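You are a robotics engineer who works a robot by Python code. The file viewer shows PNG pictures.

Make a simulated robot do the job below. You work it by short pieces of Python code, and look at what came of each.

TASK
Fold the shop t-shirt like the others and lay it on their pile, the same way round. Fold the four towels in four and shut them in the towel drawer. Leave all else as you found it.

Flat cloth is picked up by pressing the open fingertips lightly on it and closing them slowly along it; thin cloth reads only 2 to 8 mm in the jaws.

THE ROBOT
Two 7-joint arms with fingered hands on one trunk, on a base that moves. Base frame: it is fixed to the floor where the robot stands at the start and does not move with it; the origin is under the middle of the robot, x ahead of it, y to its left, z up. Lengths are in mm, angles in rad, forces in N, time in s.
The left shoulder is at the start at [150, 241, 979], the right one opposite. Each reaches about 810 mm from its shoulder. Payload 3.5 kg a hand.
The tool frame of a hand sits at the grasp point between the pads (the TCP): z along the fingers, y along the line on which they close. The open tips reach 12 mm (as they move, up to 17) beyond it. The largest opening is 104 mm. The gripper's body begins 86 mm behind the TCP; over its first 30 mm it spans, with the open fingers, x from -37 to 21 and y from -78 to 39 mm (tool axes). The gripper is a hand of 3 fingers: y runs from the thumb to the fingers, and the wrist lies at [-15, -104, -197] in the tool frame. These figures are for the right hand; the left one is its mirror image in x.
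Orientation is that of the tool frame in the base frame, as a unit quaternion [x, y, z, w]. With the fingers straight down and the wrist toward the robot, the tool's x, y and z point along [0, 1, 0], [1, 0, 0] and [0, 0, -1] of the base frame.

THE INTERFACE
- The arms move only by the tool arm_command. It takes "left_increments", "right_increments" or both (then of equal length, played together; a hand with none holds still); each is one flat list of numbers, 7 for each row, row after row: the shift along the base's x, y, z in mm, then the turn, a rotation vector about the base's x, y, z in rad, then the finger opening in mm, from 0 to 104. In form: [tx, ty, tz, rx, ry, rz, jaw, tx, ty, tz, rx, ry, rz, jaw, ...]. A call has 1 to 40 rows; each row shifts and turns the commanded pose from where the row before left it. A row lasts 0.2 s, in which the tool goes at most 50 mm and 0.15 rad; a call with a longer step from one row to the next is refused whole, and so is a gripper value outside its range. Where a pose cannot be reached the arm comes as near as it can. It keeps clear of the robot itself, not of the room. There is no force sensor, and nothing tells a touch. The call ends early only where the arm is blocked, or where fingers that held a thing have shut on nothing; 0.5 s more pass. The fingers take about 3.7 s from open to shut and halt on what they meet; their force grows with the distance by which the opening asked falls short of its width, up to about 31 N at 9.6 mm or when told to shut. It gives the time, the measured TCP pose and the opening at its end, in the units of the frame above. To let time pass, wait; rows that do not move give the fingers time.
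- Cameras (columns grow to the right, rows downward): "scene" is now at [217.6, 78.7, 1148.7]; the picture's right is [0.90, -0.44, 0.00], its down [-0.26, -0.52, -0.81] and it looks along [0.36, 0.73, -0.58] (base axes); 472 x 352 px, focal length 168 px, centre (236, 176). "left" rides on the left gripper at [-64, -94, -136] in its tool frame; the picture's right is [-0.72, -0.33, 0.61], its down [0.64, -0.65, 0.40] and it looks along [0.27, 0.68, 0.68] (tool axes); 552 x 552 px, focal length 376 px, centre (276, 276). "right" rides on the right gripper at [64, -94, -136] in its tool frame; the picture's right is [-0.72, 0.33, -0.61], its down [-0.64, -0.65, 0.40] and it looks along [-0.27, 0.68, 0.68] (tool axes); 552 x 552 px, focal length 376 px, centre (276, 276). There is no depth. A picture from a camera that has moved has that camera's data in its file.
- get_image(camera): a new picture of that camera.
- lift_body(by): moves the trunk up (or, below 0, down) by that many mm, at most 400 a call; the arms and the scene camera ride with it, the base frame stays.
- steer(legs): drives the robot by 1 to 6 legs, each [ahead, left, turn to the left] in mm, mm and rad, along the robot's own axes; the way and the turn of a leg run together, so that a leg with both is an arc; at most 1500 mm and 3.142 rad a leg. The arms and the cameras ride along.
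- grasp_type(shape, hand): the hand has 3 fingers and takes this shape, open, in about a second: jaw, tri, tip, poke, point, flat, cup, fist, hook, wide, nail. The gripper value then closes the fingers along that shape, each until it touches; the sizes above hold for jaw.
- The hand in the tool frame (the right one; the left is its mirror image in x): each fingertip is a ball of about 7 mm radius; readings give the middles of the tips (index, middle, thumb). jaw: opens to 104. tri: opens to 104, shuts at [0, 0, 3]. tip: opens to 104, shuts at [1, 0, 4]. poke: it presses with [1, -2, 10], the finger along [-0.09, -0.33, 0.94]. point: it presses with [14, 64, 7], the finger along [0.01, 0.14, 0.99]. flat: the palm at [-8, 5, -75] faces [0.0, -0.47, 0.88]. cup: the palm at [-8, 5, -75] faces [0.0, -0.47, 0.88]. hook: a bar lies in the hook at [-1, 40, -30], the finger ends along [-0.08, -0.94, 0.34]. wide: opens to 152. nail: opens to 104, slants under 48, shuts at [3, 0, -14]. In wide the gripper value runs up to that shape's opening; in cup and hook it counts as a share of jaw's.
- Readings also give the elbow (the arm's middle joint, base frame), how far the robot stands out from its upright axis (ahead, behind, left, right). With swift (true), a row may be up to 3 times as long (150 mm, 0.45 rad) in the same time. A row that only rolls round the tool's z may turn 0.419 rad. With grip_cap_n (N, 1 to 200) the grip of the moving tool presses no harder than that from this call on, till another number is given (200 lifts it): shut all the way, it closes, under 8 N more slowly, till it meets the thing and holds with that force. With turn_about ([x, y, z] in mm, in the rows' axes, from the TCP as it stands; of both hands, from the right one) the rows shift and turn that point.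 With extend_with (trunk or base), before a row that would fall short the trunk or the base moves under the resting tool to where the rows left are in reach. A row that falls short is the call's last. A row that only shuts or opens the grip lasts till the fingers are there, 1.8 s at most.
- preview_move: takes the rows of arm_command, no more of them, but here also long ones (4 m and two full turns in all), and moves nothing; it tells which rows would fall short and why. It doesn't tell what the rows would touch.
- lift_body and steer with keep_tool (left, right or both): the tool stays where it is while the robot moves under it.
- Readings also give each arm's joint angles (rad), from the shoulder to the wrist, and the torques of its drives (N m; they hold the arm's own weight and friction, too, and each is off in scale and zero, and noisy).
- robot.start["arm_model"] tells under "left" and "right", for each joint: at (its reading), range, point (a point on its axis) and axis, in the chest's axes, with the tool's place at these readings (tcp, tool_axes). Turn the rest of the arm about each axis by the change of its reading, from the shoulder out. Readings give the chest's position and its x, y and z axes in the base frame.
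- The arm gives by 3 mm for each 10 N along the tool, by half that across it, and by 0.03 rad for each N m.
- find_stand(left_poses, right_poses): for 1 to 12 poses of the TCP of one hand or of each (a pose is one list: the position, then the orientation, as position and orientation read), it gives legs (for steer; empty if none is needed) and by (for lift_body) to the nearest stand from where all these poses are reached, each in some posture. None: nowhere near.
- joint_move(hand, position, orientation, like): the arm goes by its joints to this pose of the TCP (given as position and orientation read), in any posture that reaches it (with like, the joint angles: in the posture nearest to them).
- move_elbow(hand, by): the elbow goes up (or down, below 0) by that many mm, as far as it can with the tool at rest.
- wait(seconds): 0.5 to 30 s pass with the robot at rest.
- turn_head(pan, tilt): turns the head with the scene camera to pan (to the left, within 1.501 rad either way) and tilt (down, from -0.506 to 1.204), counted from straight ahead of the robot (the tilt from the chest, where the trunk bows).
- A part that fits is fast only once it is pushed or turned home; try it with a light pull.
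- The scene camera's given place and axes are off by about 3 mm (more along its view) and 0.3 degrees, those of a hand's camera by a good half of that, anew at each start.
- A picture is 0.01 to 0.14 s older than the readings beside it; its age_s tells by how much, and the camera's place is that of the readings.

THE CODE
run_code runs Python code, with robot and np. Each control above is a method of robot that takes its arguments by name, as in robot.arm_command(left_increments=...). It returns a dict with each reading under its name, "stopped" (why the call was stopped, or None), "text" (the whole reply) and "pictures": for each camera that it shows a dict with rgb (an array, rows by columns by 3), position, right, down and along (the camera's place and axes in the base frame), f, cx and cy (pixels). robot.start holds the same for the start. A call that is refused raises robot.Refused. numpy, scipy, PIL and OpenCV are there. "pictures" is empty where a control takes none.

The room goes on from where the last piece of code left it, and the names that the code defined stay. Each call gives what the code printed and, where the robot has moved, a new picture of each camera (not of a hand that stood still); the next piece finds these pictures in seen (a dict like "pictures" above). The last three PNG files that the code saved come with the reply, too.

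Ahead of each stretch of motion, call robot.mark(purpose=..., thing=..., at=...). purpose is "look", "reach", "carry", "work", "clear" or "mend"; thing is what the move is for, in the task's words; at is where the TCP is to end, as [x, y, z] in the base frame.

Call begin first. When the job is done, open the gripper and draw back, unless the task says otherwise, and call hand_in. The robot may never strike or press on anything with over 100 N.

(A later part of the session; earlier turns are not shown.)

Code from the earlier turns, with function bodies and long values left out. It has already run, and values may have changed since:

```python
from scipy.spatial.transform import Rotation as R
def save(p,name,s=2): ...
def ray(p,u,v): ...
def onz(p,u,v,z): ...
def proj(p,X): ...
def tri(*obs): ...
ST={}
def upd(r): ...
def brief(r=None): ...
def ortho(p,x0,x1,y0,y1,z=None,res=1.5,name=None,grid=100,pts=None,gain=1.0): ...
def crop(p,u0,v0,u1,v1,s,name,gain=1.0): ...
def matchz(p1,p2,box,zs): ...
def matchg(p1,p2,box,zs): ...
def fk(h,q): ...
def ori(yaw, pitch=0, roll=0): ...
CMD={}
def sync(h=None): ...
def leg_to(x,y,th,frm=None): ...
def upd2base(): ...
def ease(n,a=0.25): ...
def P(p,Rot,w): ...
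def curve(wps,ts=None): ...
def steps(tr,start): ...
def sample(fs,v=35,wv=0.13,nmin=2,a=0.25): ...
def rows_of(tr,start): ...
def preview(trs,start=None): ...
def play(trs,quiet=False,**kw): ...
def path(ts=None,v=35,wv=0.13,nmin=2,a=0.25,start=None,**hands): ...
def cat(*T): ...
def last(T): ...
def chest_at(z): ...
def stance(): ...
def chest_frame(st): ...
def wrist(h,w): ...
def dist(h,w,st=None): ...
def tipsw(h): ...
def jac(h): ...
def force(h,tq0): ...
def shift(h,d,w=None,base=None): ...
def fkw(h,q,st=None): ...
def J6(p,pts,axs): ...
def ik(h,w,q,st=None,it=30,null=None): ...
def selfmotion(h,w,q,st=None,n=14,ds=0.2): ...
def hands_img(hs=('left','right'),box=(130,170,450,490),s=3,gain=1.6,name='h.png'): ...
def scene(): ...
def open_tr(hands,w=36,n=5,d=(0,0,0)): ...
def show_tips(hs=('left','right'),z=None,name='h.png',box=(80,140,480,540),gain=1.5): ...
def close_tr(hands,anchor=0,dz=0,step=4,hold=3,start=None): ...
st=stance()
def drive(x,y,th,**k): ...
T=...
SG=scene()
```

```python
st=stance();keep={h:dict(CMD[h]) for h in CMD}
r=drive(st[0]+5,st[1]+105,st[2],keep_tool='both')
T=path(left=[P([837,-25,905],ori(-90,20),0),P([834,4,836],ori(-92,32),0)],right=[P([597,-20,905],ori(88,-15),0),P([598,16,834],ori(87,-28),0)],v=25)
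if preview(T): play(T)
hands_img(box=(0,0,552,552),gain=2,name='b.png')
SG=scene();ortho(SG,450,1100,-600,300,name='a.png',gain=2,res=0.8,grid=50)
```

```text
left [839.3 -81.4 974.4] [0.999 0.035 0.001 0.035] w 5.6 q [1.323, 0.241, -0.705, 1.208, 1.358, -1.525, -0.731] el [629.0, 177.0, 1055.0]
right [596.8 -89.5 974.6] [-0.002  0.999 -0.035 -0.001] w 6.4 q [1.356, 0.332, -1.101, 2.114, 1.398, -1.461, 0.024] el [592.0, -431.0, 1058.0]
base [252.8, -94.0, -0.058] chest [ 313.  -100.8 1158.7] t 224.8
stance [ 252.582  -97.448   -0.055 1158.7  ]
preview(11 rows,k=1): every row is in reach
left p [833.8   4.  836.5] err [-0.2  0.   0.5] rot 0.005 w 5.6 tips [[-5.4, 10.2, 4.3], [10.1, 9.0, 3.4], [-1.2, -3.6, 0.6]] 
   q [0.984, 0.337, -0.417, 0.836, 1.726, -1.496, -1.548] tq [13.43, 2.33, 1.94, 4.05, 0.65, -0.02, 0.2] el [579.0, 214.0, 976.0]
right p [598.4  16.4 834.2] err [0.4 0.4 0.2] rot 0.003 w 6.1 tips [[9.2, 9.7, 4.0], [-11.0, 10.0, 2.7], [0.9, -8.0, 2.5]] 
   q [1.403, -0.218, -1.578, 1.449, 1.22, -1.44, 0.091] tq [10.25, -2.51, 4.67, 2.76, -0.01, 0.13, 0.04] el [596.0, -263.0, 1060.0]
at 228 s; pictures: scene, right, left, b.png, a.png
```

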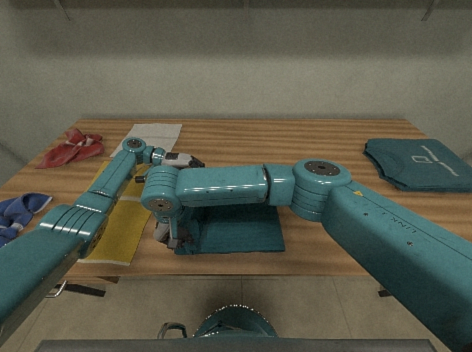

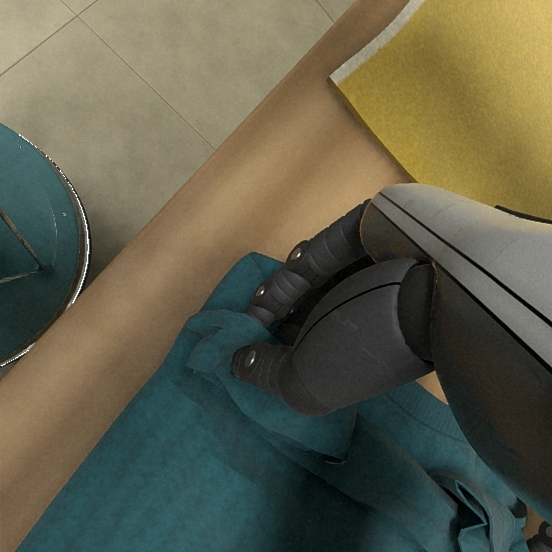

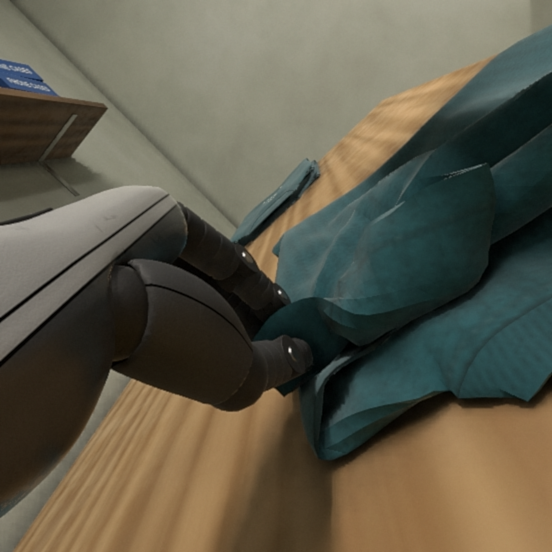

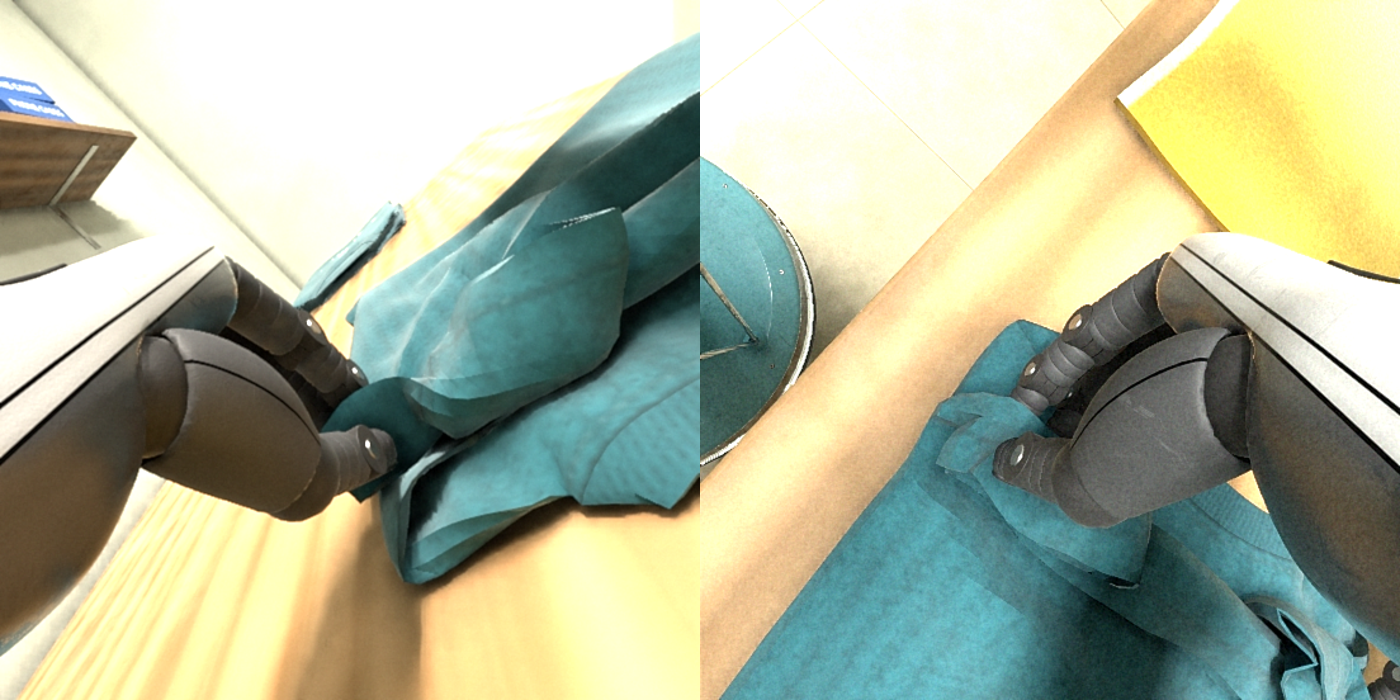

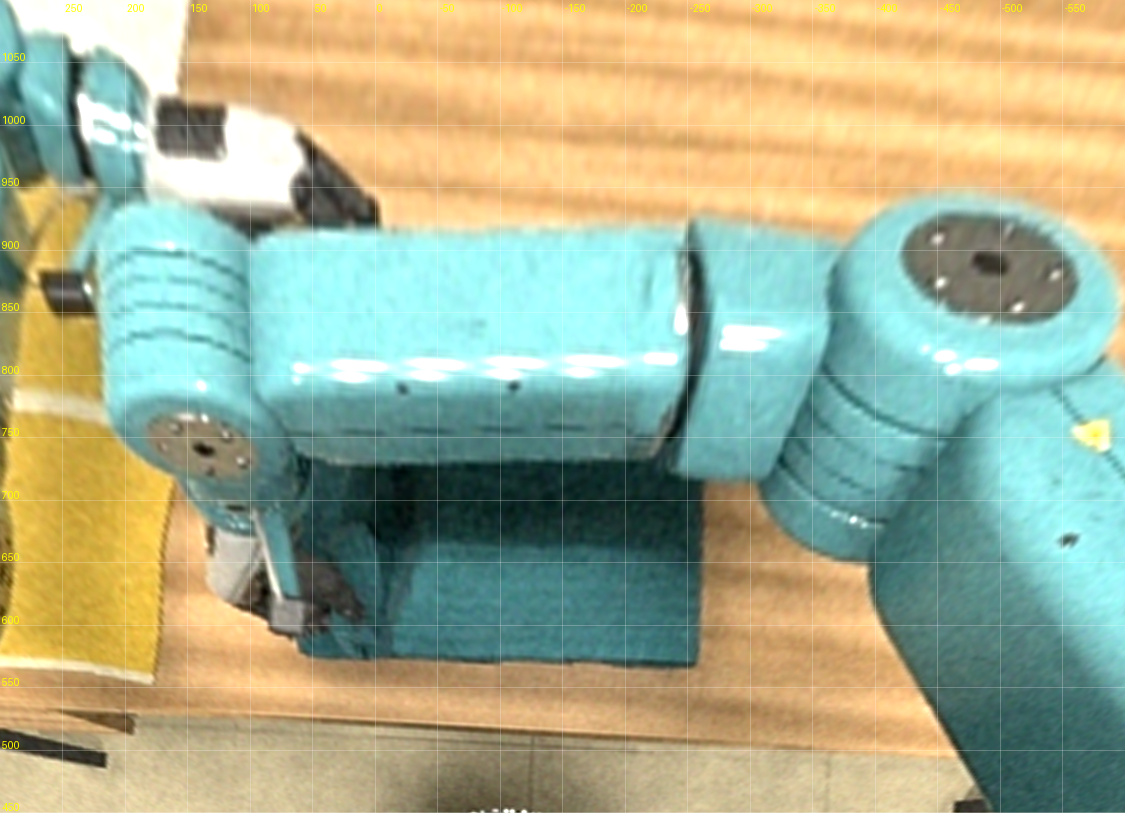

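```python
robot.mark(purpose='clear',thing='shop t-shirt',at=[760,120,900])
T1=open_tr(['left','right'],w=36,n=6,d={'left':(0,12,8),'right':(0,14,8)})
T2=path(start=last(T1),left=[P([832,22,880],ori(-88,26),42),P([760,160,910],ori(-70,8),48)],right=[P([600,26,885],ori(85,-20),42),P([640,-330,915],ori(50,0),48)],ts=[0,.25,1],nmin=8)
T=cat(T1,T2)
if preview(T): play(T)
SG=scene();ortho(SG,450,1000,-450,250,name='a.png',gain=2,res=0.7,grid=50);crop(SG,150,150,320,275,7,'c.png',2.4)
```

```text
preview(31 rows,k=1): every row is in reach
left p [759.6 160.2 910. ] err [-0.4  0.2  0. ] rot 0.005 w 47.0 tips [[-5.6, 30.0, 4.2], [11.4, 30.9, 4.0], [0.1, -30.8, 2.5]] 
   q [0.677, 0.916, -0.278, 1.747, 1.6, -1.386, -0.777] tq [9.22, 7.81, 4.8, 1.76, 0.53, 0.18, 0.06] el [475.0, 366.0, 1002.0]
right p [ 639.4 -330.   915.2] err [-0.6  0.   0.2] rot 0.003 w 46.0 tips [[7.7, 30.1, 3.6], [-11.0, 31.0, 3.6], [-0.1, -30.4, 2.8]] 
   q [1.351, 1.316, -1.316, 2.344, 1.349, -0.909, 0.112] tq [5.75, 2.99, 5.07, 1.27, 0.07, 0.57, 0.08] el [402.0, -631.0, 1123.0]
at 234 s; pictures: scene, right, left, a.png, c.png
```

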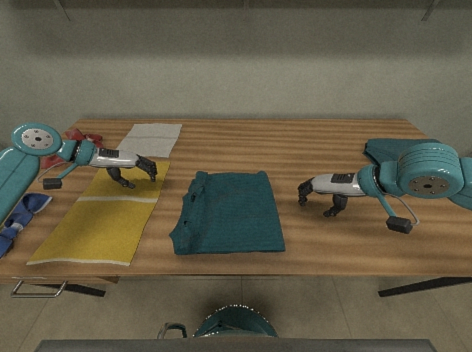

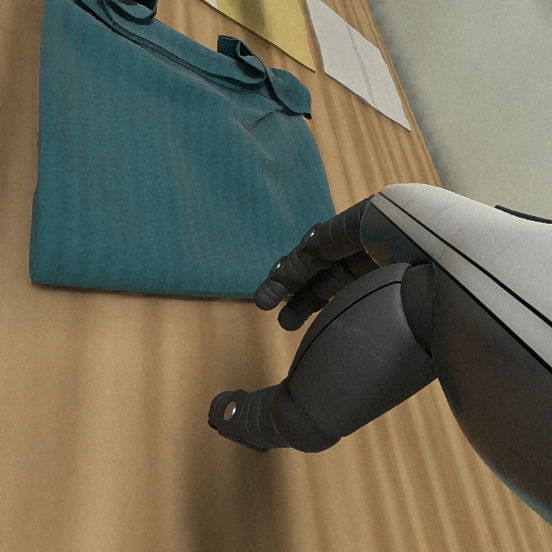

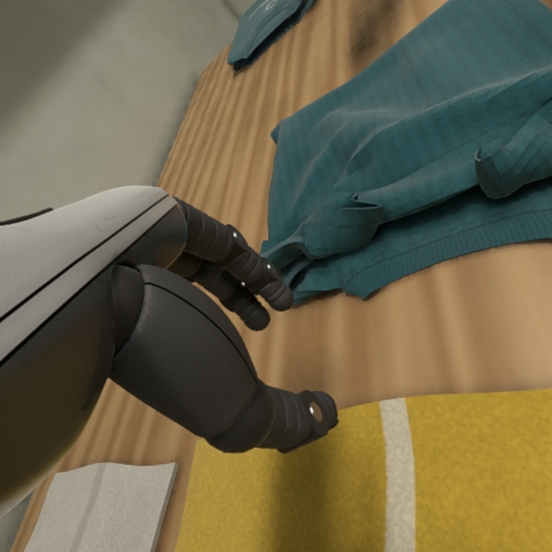

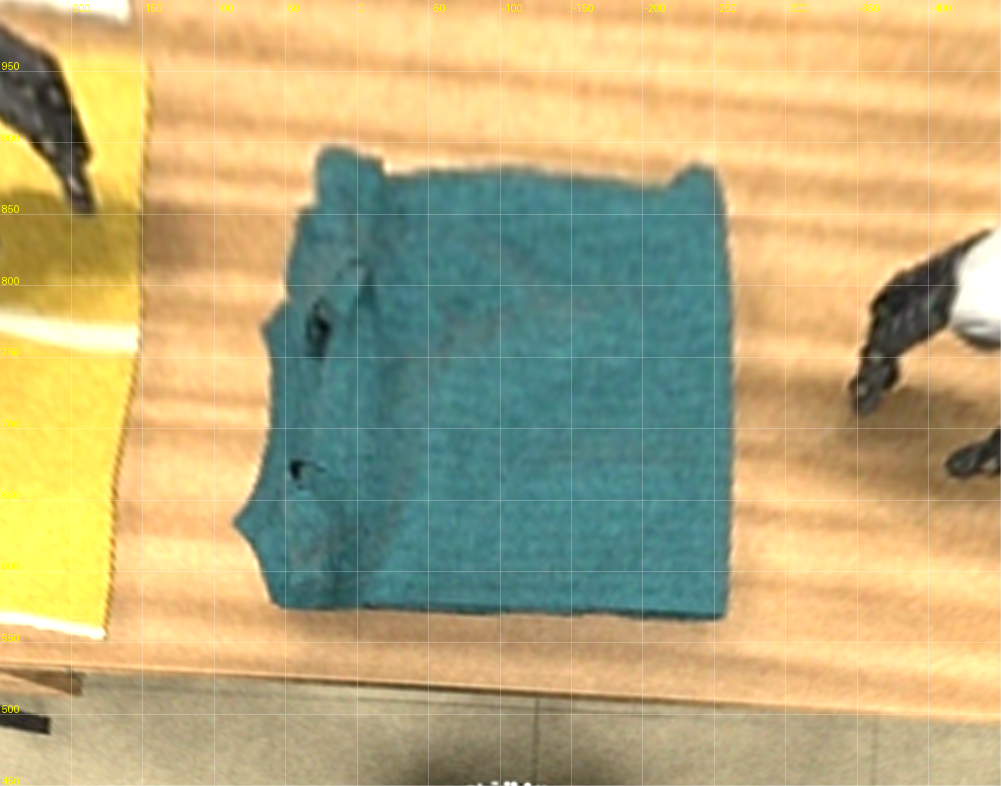

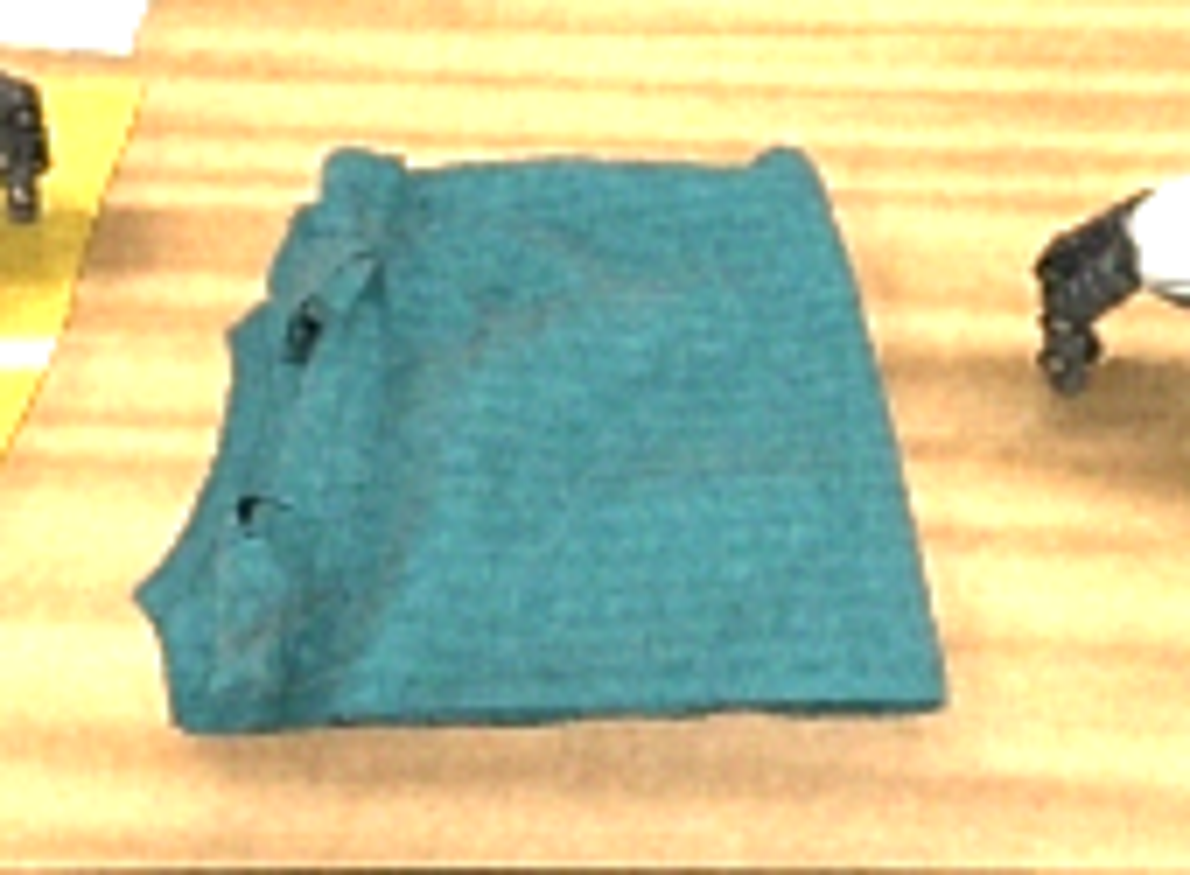

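```python
L=seen['left'];Rr=seen['right']
crop(L,250,90,552,320,4,'a.png',2.2);crop(Rr,30,0,340,150,4,'b.png',2.2)
print(tri((L,382,207),(Rr,220,36)),tri((L,382,207),(SG,150+295/7,150+360/7)))
print(tri((L,478,151),(SG,150+240/7,150+505/7)))
for uv in((200,70),(240,88),(150,42),(280,106),(310,117)):
    print(uv,[onz(Rr,*uv,z).round() for z in(815,825,835)])
```

```text
(array([725.1,  26.6, 845.5]), [array([0.4, 0. ]), array([ 0.3, -0. ])]) (array([727.1,  19.9, 839.9]), [array([0.3, 0. ]), array([ 0. , -0.1])])
(array([653.2,  31.2, 850. ]), [array([ 5.9, -0.4]), array([ 0.4, -1.1])])
(200, 70) [array([713.,   2., 815.]), array([705., -13., 825.]), array([698., -29., 835.])]
(240, 88) [array([766.,   4., 815.]), array([756., -11., 825.]), array([746., -27., 835.])]
(150, 42) [array([659.,   8., 815.]), array([653.,  -7., 825.]), array([648., -23., 835.])]
(280, 106) [array([829.,   7., 815.]), array([817.,  -9., 825.]), array([804., -25., 835.])]
(310, 117) [array([887.,  14., 815.]), array([872.,  -2., 825.]), array([857., -18., 835.])]
at 234 s; pictures: a.png, b.png
```

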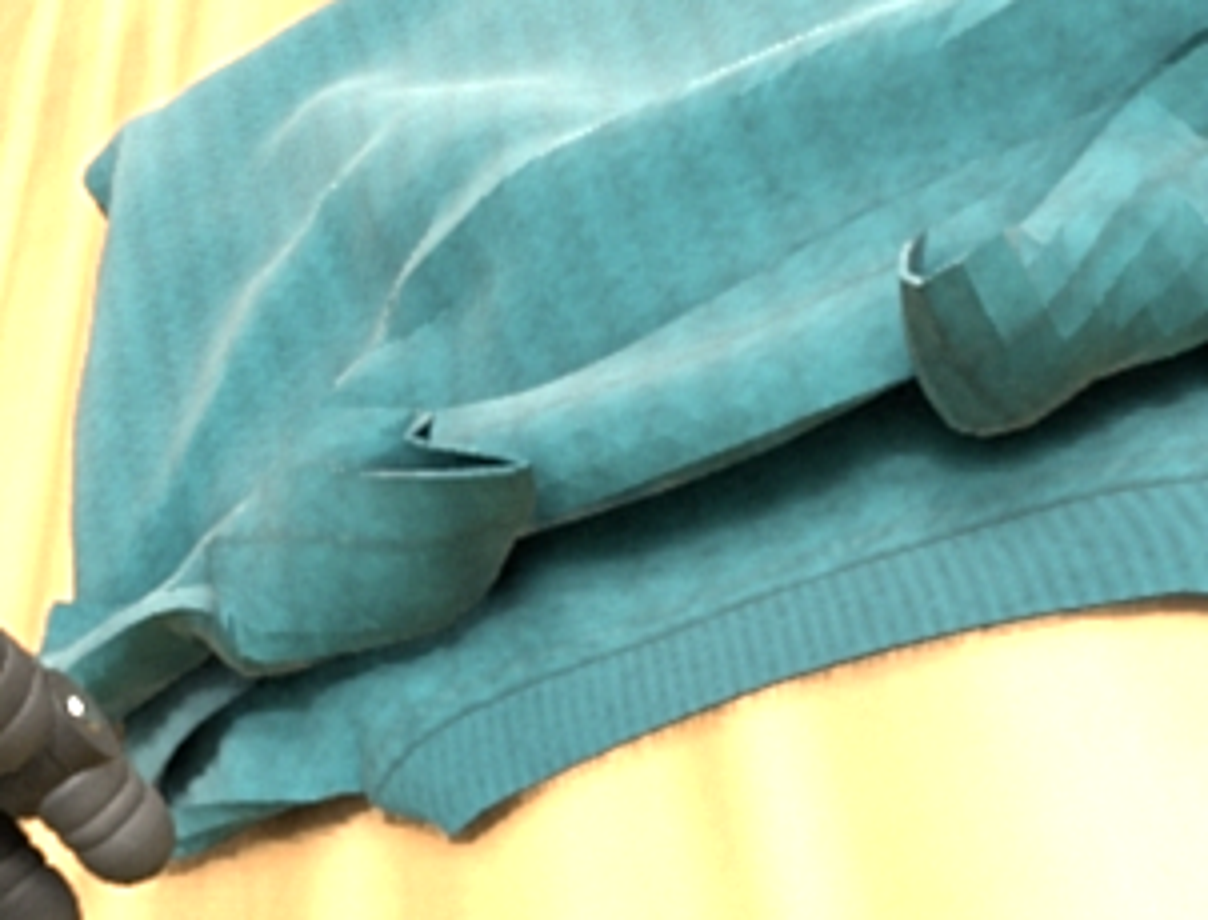

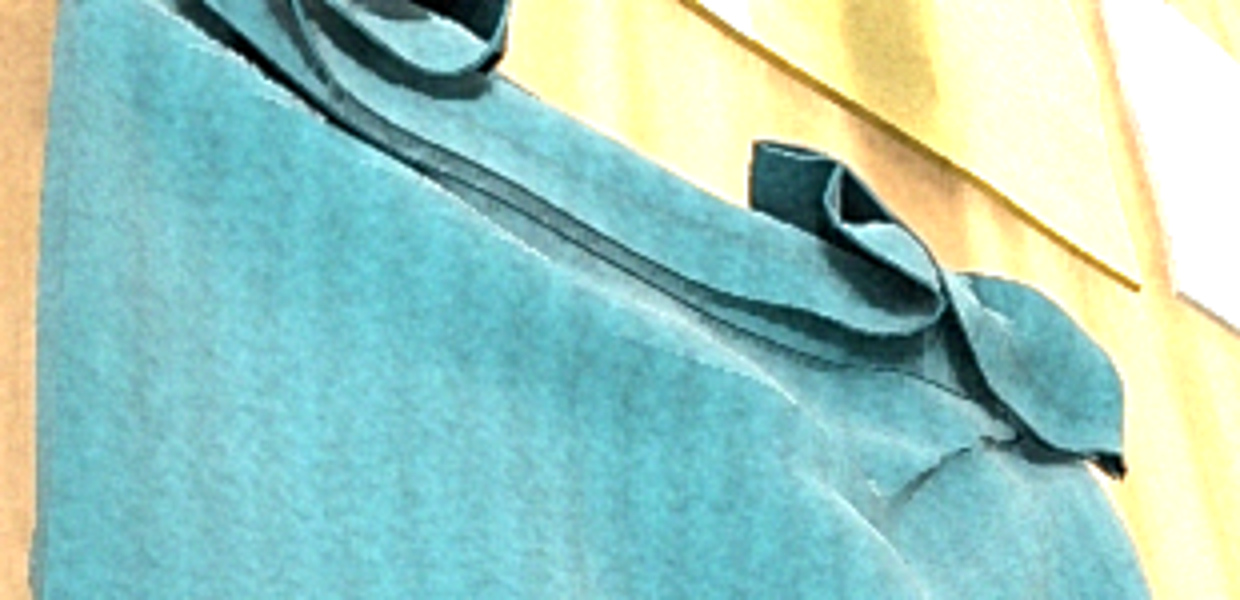

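```python
def edge_x(y): return 524.5+0.0597*y   # table front edge
C0=np.array([717,-100,0.]);dth=88.2
C1=np.array([edge_x(-140)+92,-140,0.])
gL=P([832,-52,818.5],ori(-68),30);gR=P([607,-222,817.5],ori(-12),30)
def rigid(g,C0,C1,dth,s,bump=(0,0,0),e=1.0):
    Rz=R.from_euler('z',dth*s,degrees=True);c=C0+(C1-C0)*s**e+np.array(bump)*np.sin(np.pi*s)
    return P(c+Rz.apply(g['p']-C0),Rz*g['R'],g['w'])
TS=sample({'left':lambda s:rigid(gL,C0,C1,dth,s,bump=(25,0,0),e=2),'right':lambda s:rigid(gR,C0,C1,dth,s,bump=(25,0,0),e=2)},v=20,wv=0.09)
for h in TS: print(h,[(w['p'][:2].round().tolist(),round(dist(h,w)),round(w['p'][0]-edge_x(w['p'][1]))) for w in TS[h][::4]+[TS[h][-1]]])
T0=path(left=[P([828,-45,870],ori(-68),30),shift('left',[0,0,16],base=gL)],right=[P([612,-235,870],ori(-5),30),shift('right',[0,0,14],base=gR)],ts=[0,.72,1])
T1=path(start=last(T0),left=[gL],right=[gR],nmin=3)
preview(cat(T0,T1,TS));print(ST['right']['q'],ST['left']['q'])
```

```text
left [([832.0, -51.0], 489, 311), ([830.0, -36.0], 473, 308), ([815.0, -14.0], 435, 291), ([781.0, 1.0], 386, 257), ([729.0, 6.0], 332, 205), ([662.0, -0.0], 283, 137), ([593.0, -15.0], 259, 70), ([564.0, -24.0], 258, 41), ([564.0, -24.0], 258, 41)]
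right [([609.0, -223.0], 263, 98), ([632.0, -237.0], 269, 121), ([674.0, -258.0], 296, 165), ([710.0, -271.0], 335, 202), ([733.0, -276.0], 374, 225), ([741.0, -271.0], 404, 232), ([733.0, -260.0], 418, 224), ([727.0, -254.0], 421, 217), ([727.0, -254.0], 421, 217)]
preview(48 rows,k=2): left hand would fall short: row 23, 24 (row 23: the arm would meet the robot's body; short by 20.0 mm and 0.07 rad; the last pose is in reach with the trunk moved by 100.0 mm; with extend_with the robot looks for a place from which the rows are in reach)
right hand would fall short: row 3, 4, 5, 6, 7, 8, 9, 10 (row 3: joint 4 at its end (1 is at the shoulder); short by 18.0 mm and 0.14 rad; another posture of the arm reaches the last pose; with extend_with the robot looks for a place from which the rows are in reach)
[1.351, 1.316, -1.316, 2.344, 1.349, -0.909, 0.112] [0.677, 0.916, -0.278, 1.747, 1.6, -1.386, -0.777]
at 234 s; pictures: scene
```

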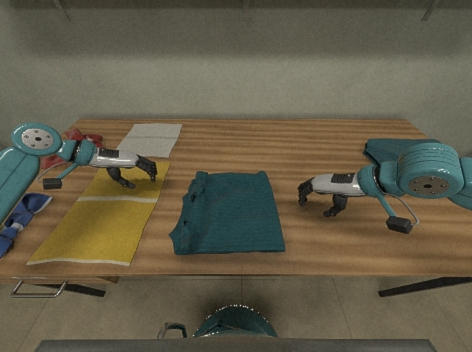

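```python
robot.mark(purpose='reach',thing='folded t-shirt, two opposite corners',at=[832,-52,819])
r=drive(165,-125,-0.057)
r=upd(robot.move_elbow(hand='right',by=-90))
T0=path(left=[P([828,-45,870],ori(-68),30),shift('left',[0,0,16],base=gL)],right=[P([605,-238,870],ori(-2),30),shift('right',[0,0,14],base=gR)],ts=[0,.72,1])
T1=path(start=last(T0),left=[gL],right=[gR],nmin=3)
if preview(cat(T0,T1,TS)):
    play(T0,quiet=True);tq0={h:ST[h]['tq'] for h in('left','right')};play(T1)
    for h in tq0: print(h,force(h,tq0[h]))
```

```text
left [672.5 132.3 910.4] [0.983 0.172 0.011 0.07 ] w 47.0 q [0.677, 0.916, -0.279, 1.745, 1.6, -1.388, -0.777] el [389.0, 338.0, 1002.0]
right [ 552.1 -357.8  914.6] [0.342 0.94  0.    0.001] w 46.0 q [1.349, 1.314, -1.318, 2.344, 1.344, -0.906, 0.113] el [314.0, -659.0, 1122.0]
base [162.8, -127.7, -0.055] chest [ 225.6 -128.1 1158.4] t 235.6
stance [ 165.062 -124.68    -0.056 1158.4  ]
preview(49 rows,k=2): every row is in reach
left p [832.1 -52.3 819.7] err [ 0.1 -0.3  1.2] rot 0.006 w 30.4 tips [[-5.5, 22.7, 3.9], [10.4, 22.3, 4.5], [0.1, -23.4, 3.4]] 
   q [1.258, 0.143, -0.684, 0.632, 1.182, -1.183, -0.977] tq [13.82, -0.55, 1.53, 3.06, 0.15, -0.09, 0.22] el [537.0, 120.0, 1036.0]
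right p [ 607.1 -222.2  820.1] err [ 0.1 -0.2  2.6] rot 0.006 w 31.6 tips [[6.6, 21.9, 3.5], [-10.9, 23.2, 3.2], [0.1, -23.3, 2.8]] 
   q [0.721, 0.326, -1.016, 2.094, 0.047, -1.845, 1.171] tq [6.16, 0.12, 1.63, 3.08, 0.14, 0.15, 0.05] el [394.0, -452.0, 913.0]
left [0.5 0.7 3.4]
right [-1.  -1.6  6.1]
at 242 s; pictures: scene, right, left
```

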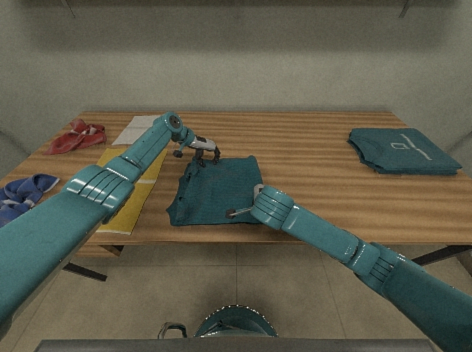

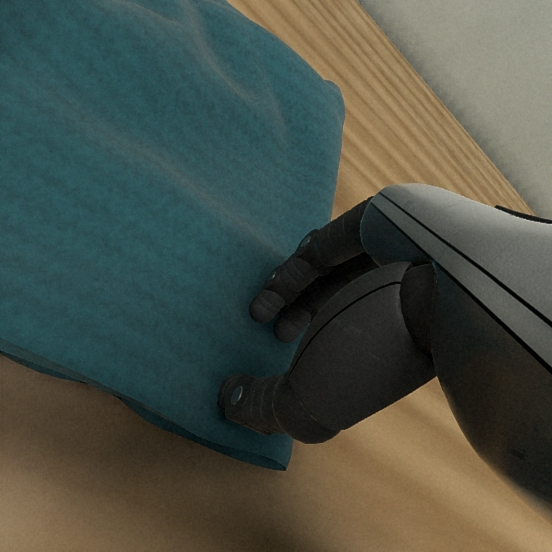

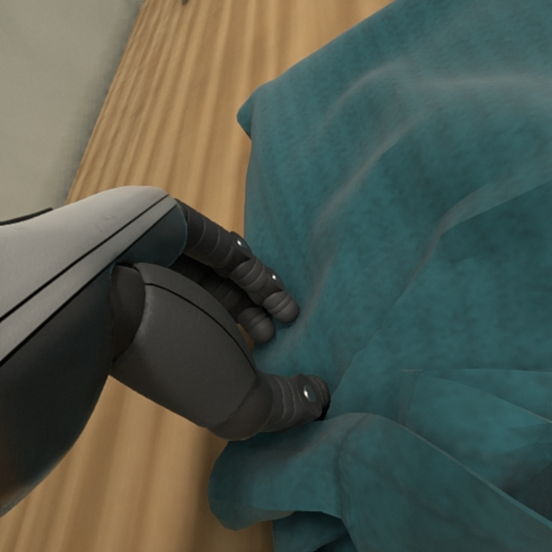

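```python
robot.mark(purpose='work',thing='folded t-shirt, turn its open end to the table edge',at=[564,-24,818])
gL['p'][2]=817.5
def turn_part(s0,s1): return sample({'left':lambda s:rigid(gL,C0,C1,dth,s0+(s1-s0)*s,bump=(25,0,0),e=2),'right':lambda s:rigid(gR,C0,C1,dth,s0+(s1-s0)*s,bump=(25,0,0),e=2)},v=20,wv=0.09)
play(turn_part(0,0.35))
SG=scene();ortho(SG,400,1000,-450,250,name='a.png',gain=2,res=0.7,grid=50)
```

```text
left p [800.8  -5.5 819.3] err [ 0.8 -0.8  1.8] rot 0.008 w 28.2 tips [[-5.5, 22.7, 3.9], [10.4, 22.3, 4.5], [0.1, -23.4, 3.4]] 
   q [0.977, 0.421, -0.705, 1.344, 0.829, -1.138, -0.077] tq [11.19, 1.81, 2.72, 1.91, 0.04, -0.29, 0.0] el [484.0, 205.0, 974.9]
right p [ 693.7 -265.3  820.5] err [-0.4  0.8  3. ] rot 0.001 w 22.3 tips [[6.3, 17.2, 2.4], [-10.7, 17.9, 4.1], [0.8, -20.6, 3.5]] 
   q [0.887, 0.539, -0.918, 1.84, 0.552, -1.29, 0.583] tq [8.29, 3.33, 2.93, 2.02, -0.46, 0.07, -0.02] el [415.0, -515.0, 962.0]
at 244 s; pictures: scene, right, left, a.png
```

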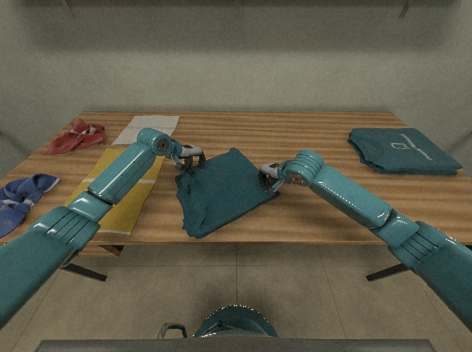

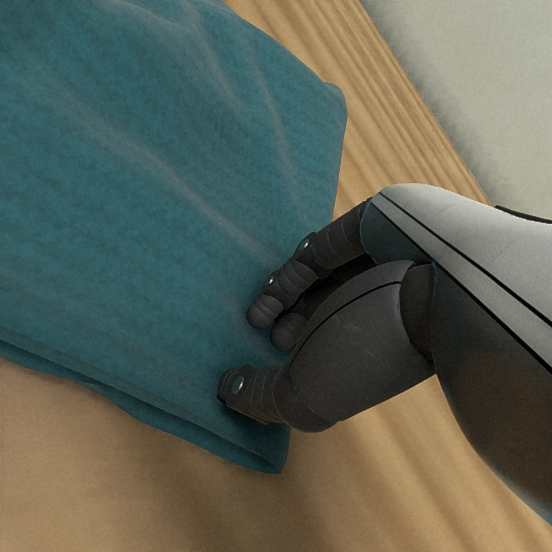

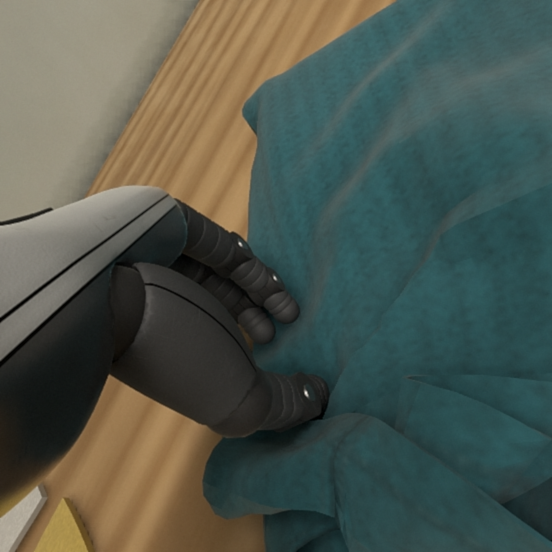

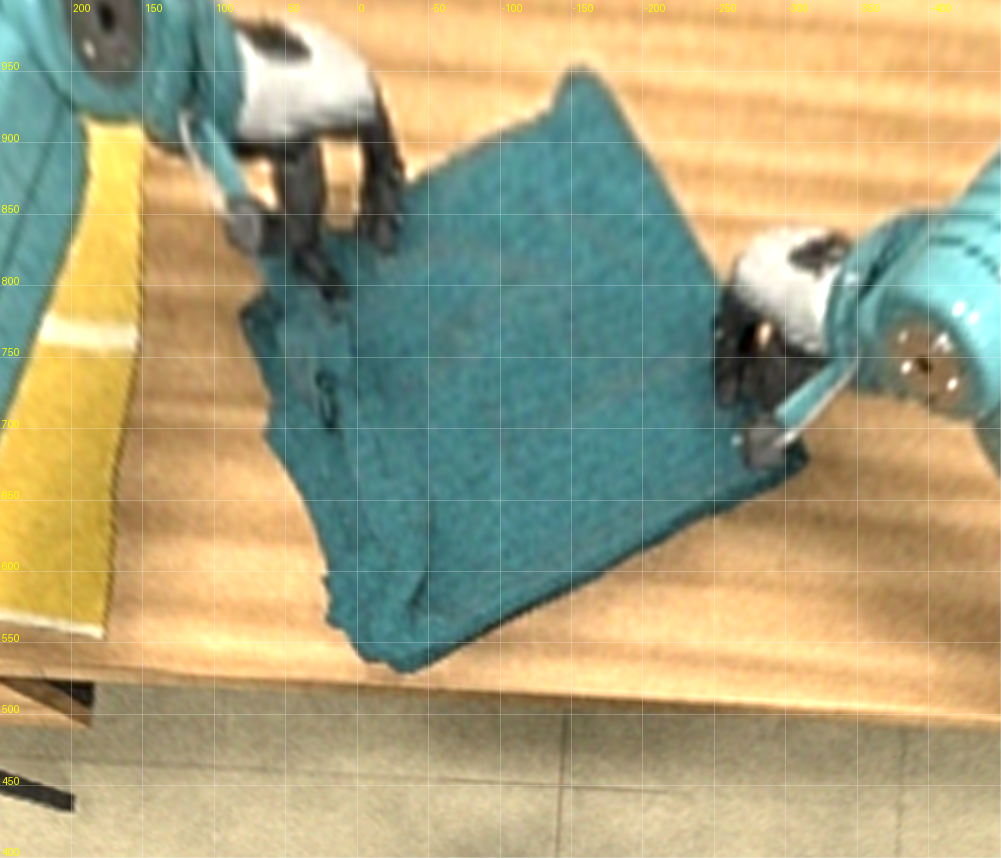

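```python
robot.mark(purpose='reach',thing='folded t-shirt, near shoulder corner',at=[612,-92,818])
T=path(right=[shift('right',[0,0,45]),P([640,-150,880],ori(40),30),P([612,-96,862],ori(45),30)],nmin=8)
if preview(T): play(T)
hands_img(box=(0,0,552,552),gain=2,name='b.png')
SG=scene();crop(SG,150,135,310,250,7,'c.png',2.4)
```

```text
preview(19 rows,k=1): every row is in reach
right p [611.8 -95.8 861.9] err [-0.2  0.2 -0.1] rot 0.0 w 31.3 tips [[5.9, 22.2, 3.6], [-11.0, 22.0, 3.1], [0.6, -22.7, 3.5]] 
   q [1.0, 0.234, -1.103, 1.915, 0.611, -1.415, 0.483] tq [9.37, -1.83, 3.82, 3.74, -0.27, 0.46, 0.11] el [459.0, -427.0, 963.0]
at 249 s; pictures: scene, right, left, b.png, c.png
```

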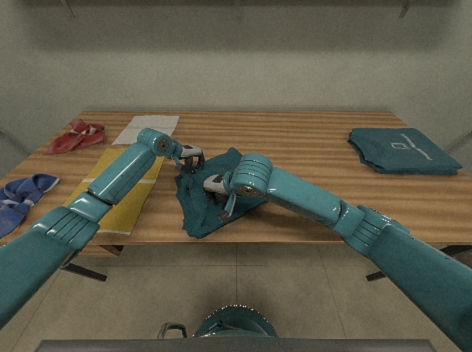

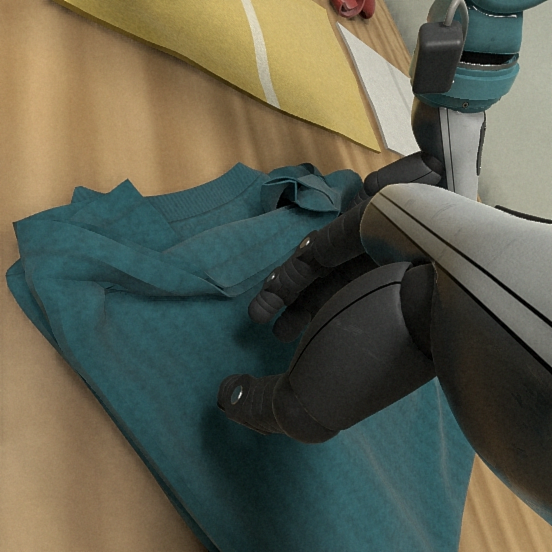

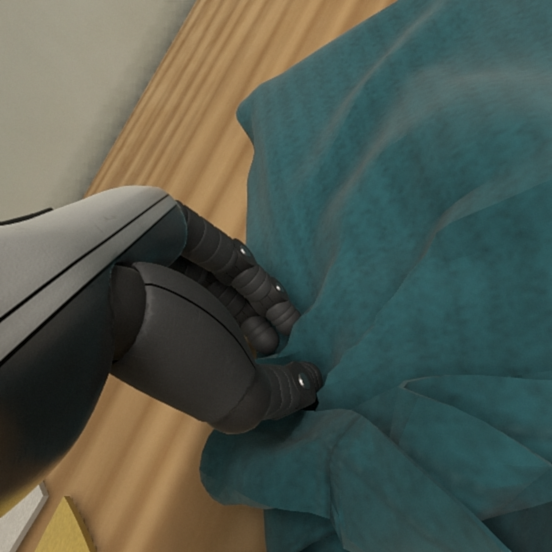

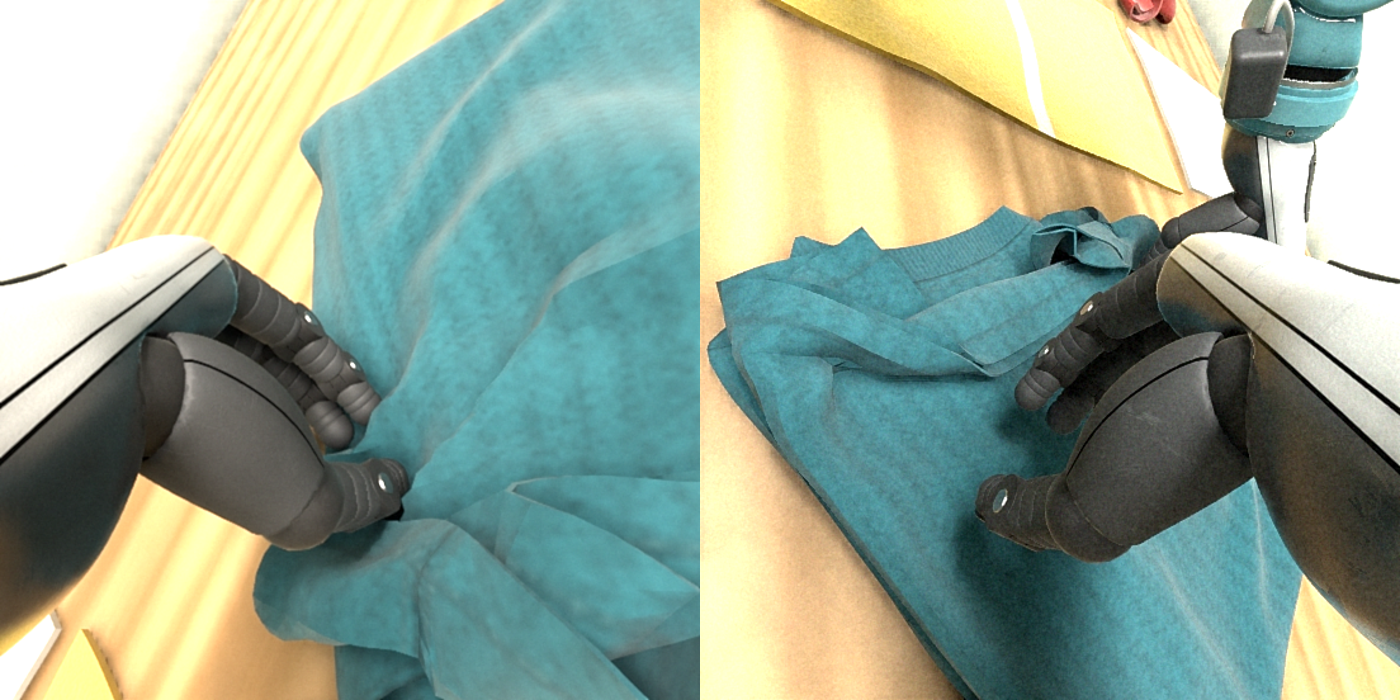

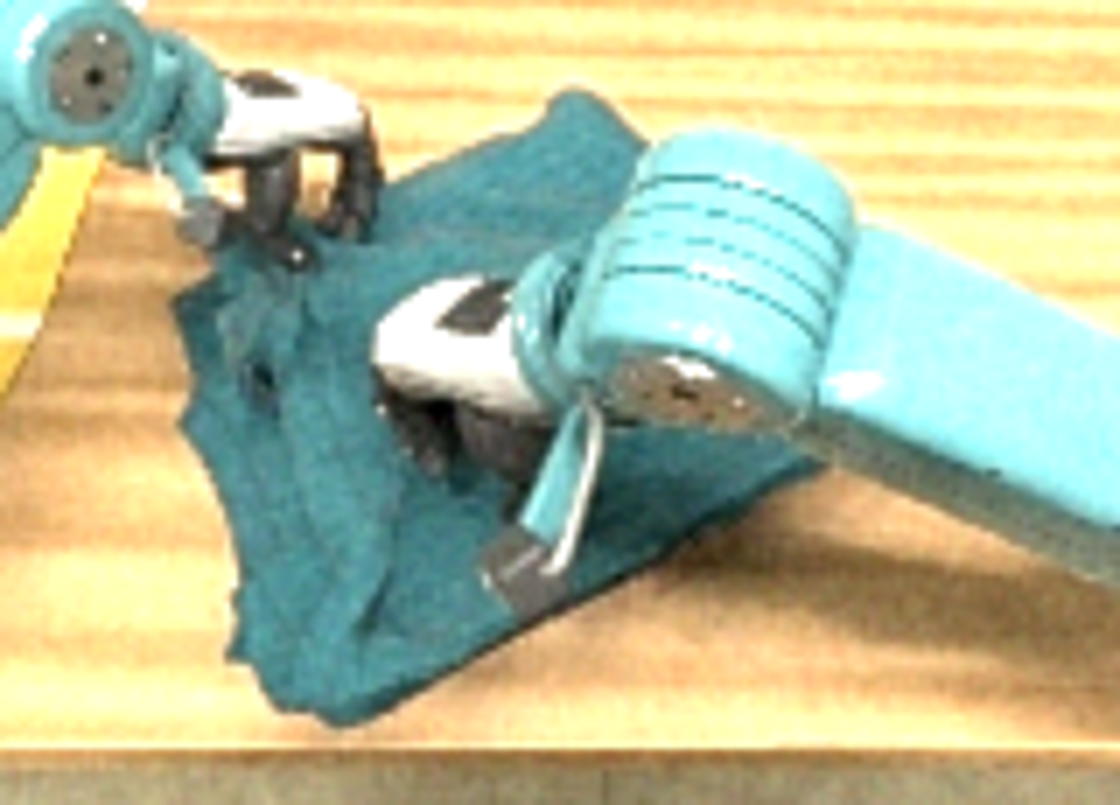

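```python
print(ST['left']['w'],ST['left']['tips'])
Ca=C0+(C1-C0)*0.35**2+np.array([25,0,0])*np.sin(np.pi*.35);Cb=np.array([edge_x(-225)+92,-225,0.]);d2=dth*0.65
gL2=dict(CMD['left']);gR2=P([614,-97,818],ori(30),30)
T0=path(right=[gR2],nmin=4);T0['left']=[gL2]*len(T0['right'])
TS=sample({'left':lambda s:rigid(gL2,Ca,Cb,d2,s,e=1.15),'right':lambda s:rigid(gR2,Ca,Cb,d2,s,e=1.15)},v=20,wv=0.09)
for h in TS: print(h,[(w['p'][:2].round().tolist(),round(dist(h,w)),round(w['p'][0]-edge_x(w['p'][1]))) for w in TS[h][::4]+[TS[h][-1]]])
robot.mark(purpose='work',thing='folded t-shirt, turn its open end to the table edge',at=[534,-316,818])
if preview(cat(T0,TS)): play(cat(T0,TS))
SG=scene();ortho(SG,350,900,-550,150,name='a.png',gain=2,res=0.7,grid=50)
```

```text
20.5 [[-4.7, 13.6, 2.9], [10.7, 14.9, 2.9], [-0.2, -16.0, 1.9]]
left [([798.0, -5.0], 487, 274), ([763.0, -10.0], 445, 239), ([703.0, -29.0], 388, 181), ([639.0, -59.0], 348, 118), ([577.0, -96.0], 338, 59), ([559.0, -109.0], 342, 41)]
right [([613.0, -99.0], 389, 95), ([597.0, -135.0], 363, 81), ([574.0, -191.0], 337, 61), ([554.0, -249.0], 332, 45), ([540.0, -300.0], 343, 33), ([536.0, -315.0], 348, 30)]
preview(24 rows,k=1): every row is in reach
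right p [ 536.  -313.7  820.4] err [0.  1.3 2.4] rot 0.009 w 31.8 tips [[5.9, 22.2, 3.6], [-11.3, 22.1, 4.4], [0.6, -22.7, 3.5]] 
   q [0.916, 1.019, -1.066, 2.07, 1.534, -1.051, -0.752] tq [6.09, 5.73, 2.9, 1.88, -0.1, -0.34, -0.01] el [350.0, -620.0, 1032.0]
left p [ 559.  -107.7  818.3] err [0.3 0.8 0.8] rot 0.007 w 20.5 tips [[-5.3, 15.6, 3.6], [11.5, 15.4, 3.9], [-0.3, -17.6, 1.7]] 
   q [0.387, -0.026, -0.913, 2.093, -0.531, -2.012, 1.035] tq [5.19, -4.79, 0.01, 3.24, -0.06, 0.0, 0.07] el [339.0, 76.0, 865.0]
at 255 s; pictures: scene, right, left, a.png
```

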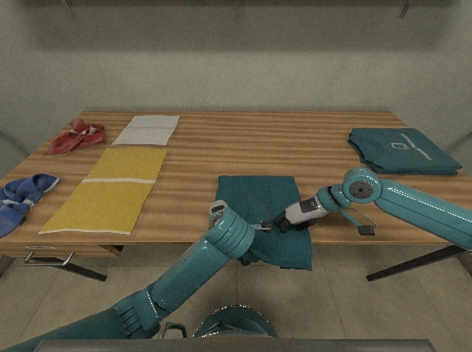

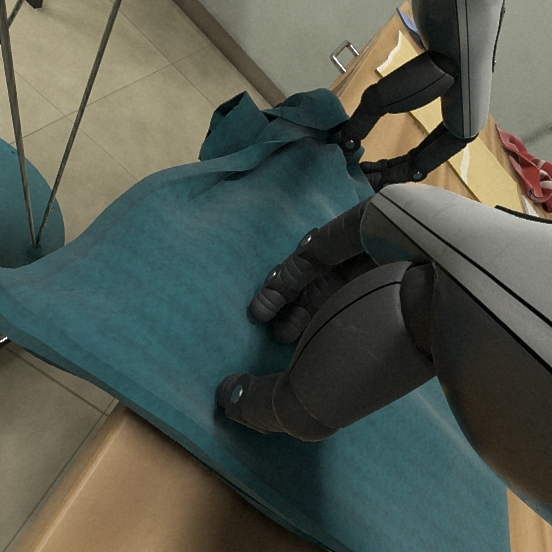

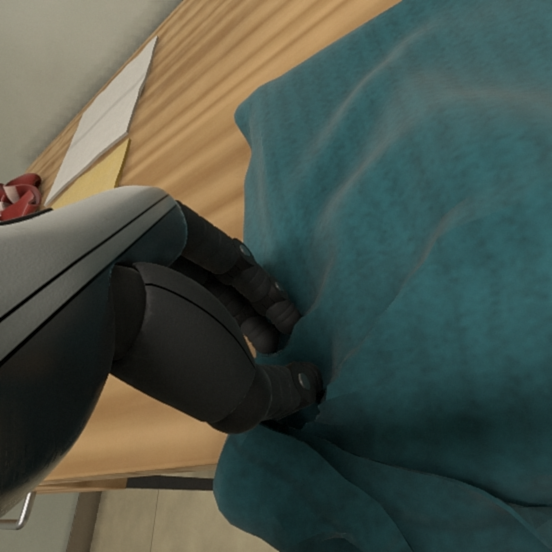

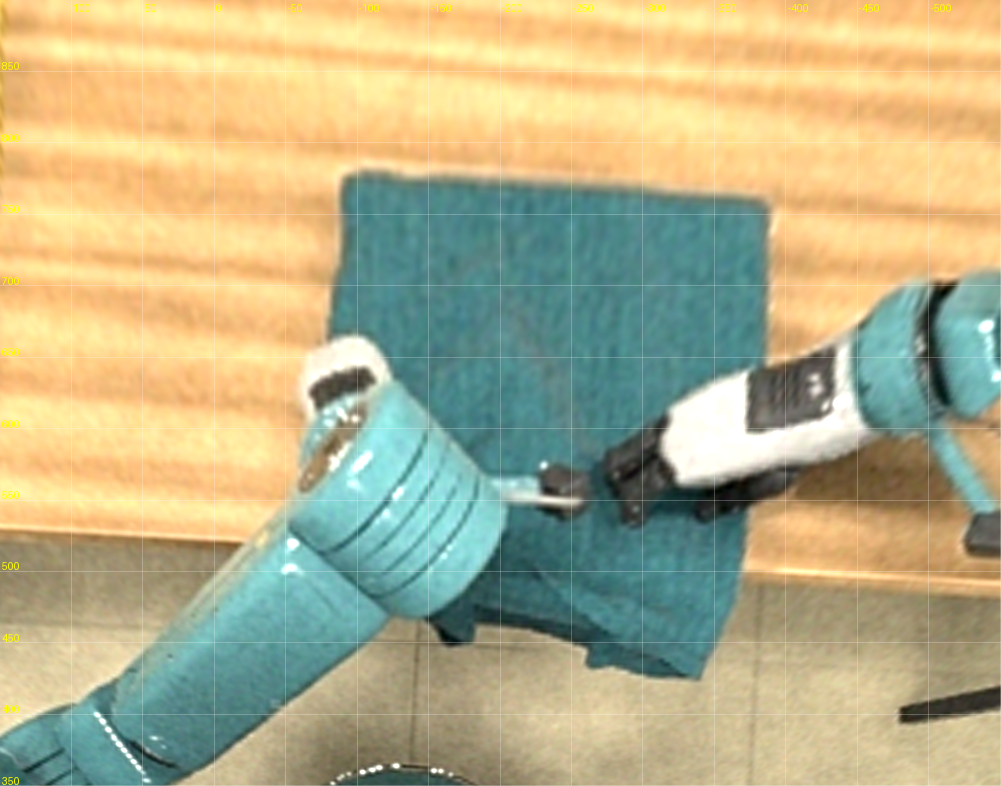

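```python
robot.mark(purpose='reach',thing='folded t-shirt, overhanging shoulders',at=[490,-125,805])
T=path(left=[P([562,-106,850],ori(10,6),34),P([600,-20,885],ori(-15,25),60)],right=[P([537,-316,852],ori(80,4),34),P([570,-330,885],ori(35,25),60)],ts=[0,.3,1],nmin=8)
if preview(T):
    play(T)
    r=drive(-70,-200,-0.057)
SG=scene();crop(SG,180,150,300,240,9,'c.png',2.4)
```

```text
preview(13 rows,k=1): left hand would fall short: row 11, 13 (row 11: joint 4 at its end (1 is at the shoulder); short by 5.0 mm and 0.017 rad; the last pose is in reach with the trunk moved by 50.0 mm; with extend_with the robot looks for a place from which the rows are in reach)
at 255 s; pictures: scene, c.png
```

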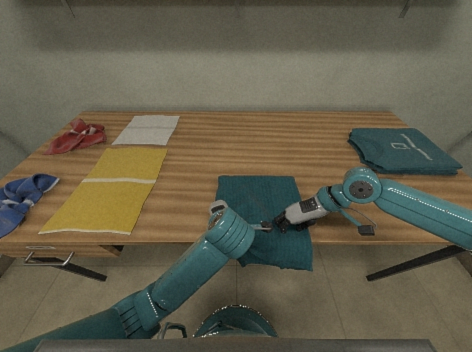

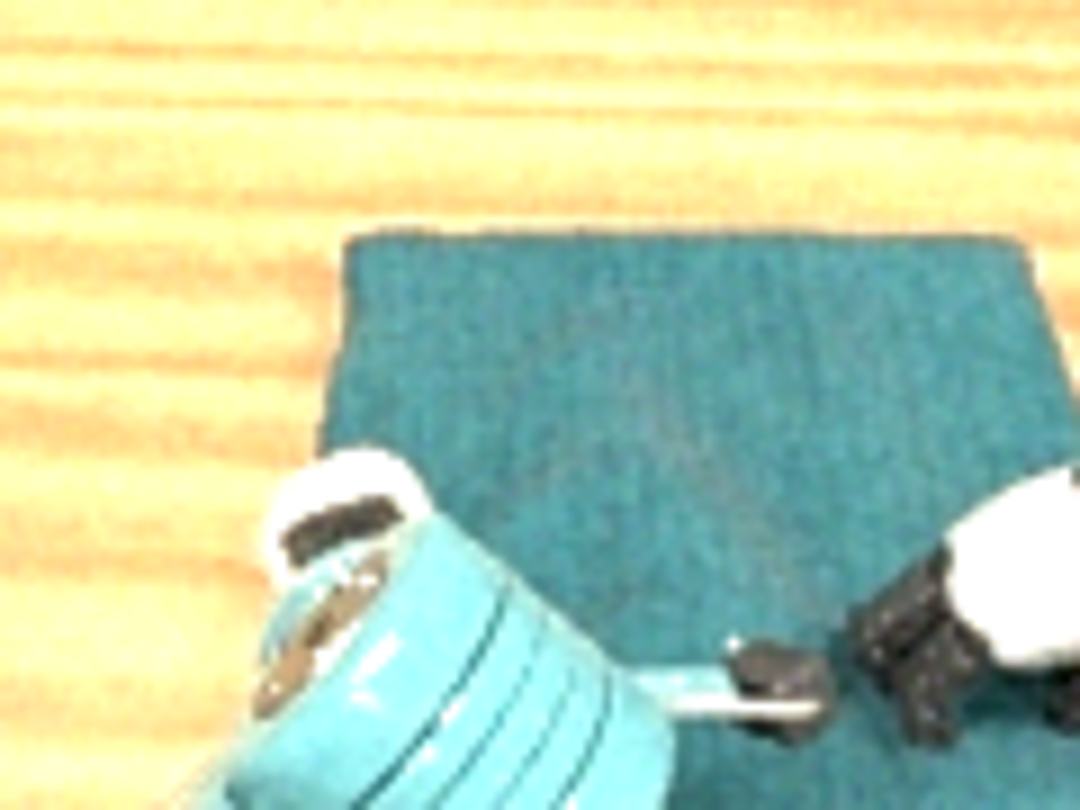

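```python
T=path(left=[P([562,-106,850],ori(10,6),34),P([645,-40,885],ori(-12,22),60)],right=[P([537,-316,852],ori(80,4),34),P([635,-270,885],ori(30,22),60)],ts=[0,.3,1],nmin=8)
if preview(T):
    play(T)
    r=drive(-70,-195,-0.057)
SG=scene();crop(SG,180,150,300,240,9,'c.png',2.4)
```

```text
preview(13 rows,k=1): every row is in reach
left p [644.9 -39.8 884.7] err [-0.1  0.2 -0.3] rot 0.005 w 58.6 tips [[-5.6, 36.9, 4.0], [10.9, 36.4, 3.3], [0.1, -37.8, 2.5]] 
   q [0.461, 0.483, -0.733, 2.36, -0.103, -1.428, 0.759] tq [6.56, 1.18, 2.38, 3.82, -0.61, 0.52, 0.22] el [365.0, 228.0, 897.0]
right p [ 634.3 -270.5  885.5] err [-0.7 -0.5  0.5] rot 0.004 w 58.6 tips [[6.4, 36.1, 4.3], [-11.0, 36.6, 3.6], [-0.1, -37.2, 3.1]] 
   q [0.653, 0.871, -0.826, 2.295, 0.419, -0.927, 0.635] tq [6.56, 4.52, 3.7, 3.96, -0.47, 0.63, 0.06] el [334.0, -593.0, 978.0]
left [ 409.8 -109.9  884.7] [0.762 0.619 0.119 0.147] w 58.6 q [0.459, 0.482, -0.733, 2.36, -0.105, -1.429, 0.759] el [130.0, 158.0, 897.0]
right [ 399.4 -340.   885.3] [0.49  0.851 0.164 0.096] w 58.7 q [0.653, 0.869, -0.827, 2.295, 0.417, -0.929, 0.635] el [100.0, -662.0, 978.0]
base [-68.3, -192.8, -0.057] chest [  -9.5 -198.1 1158.6] t 261.0
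stance [ -69.956 -194.685   -0.056 1158.6  ]
at 261 s; pictures: scene, right, left, c.png
```

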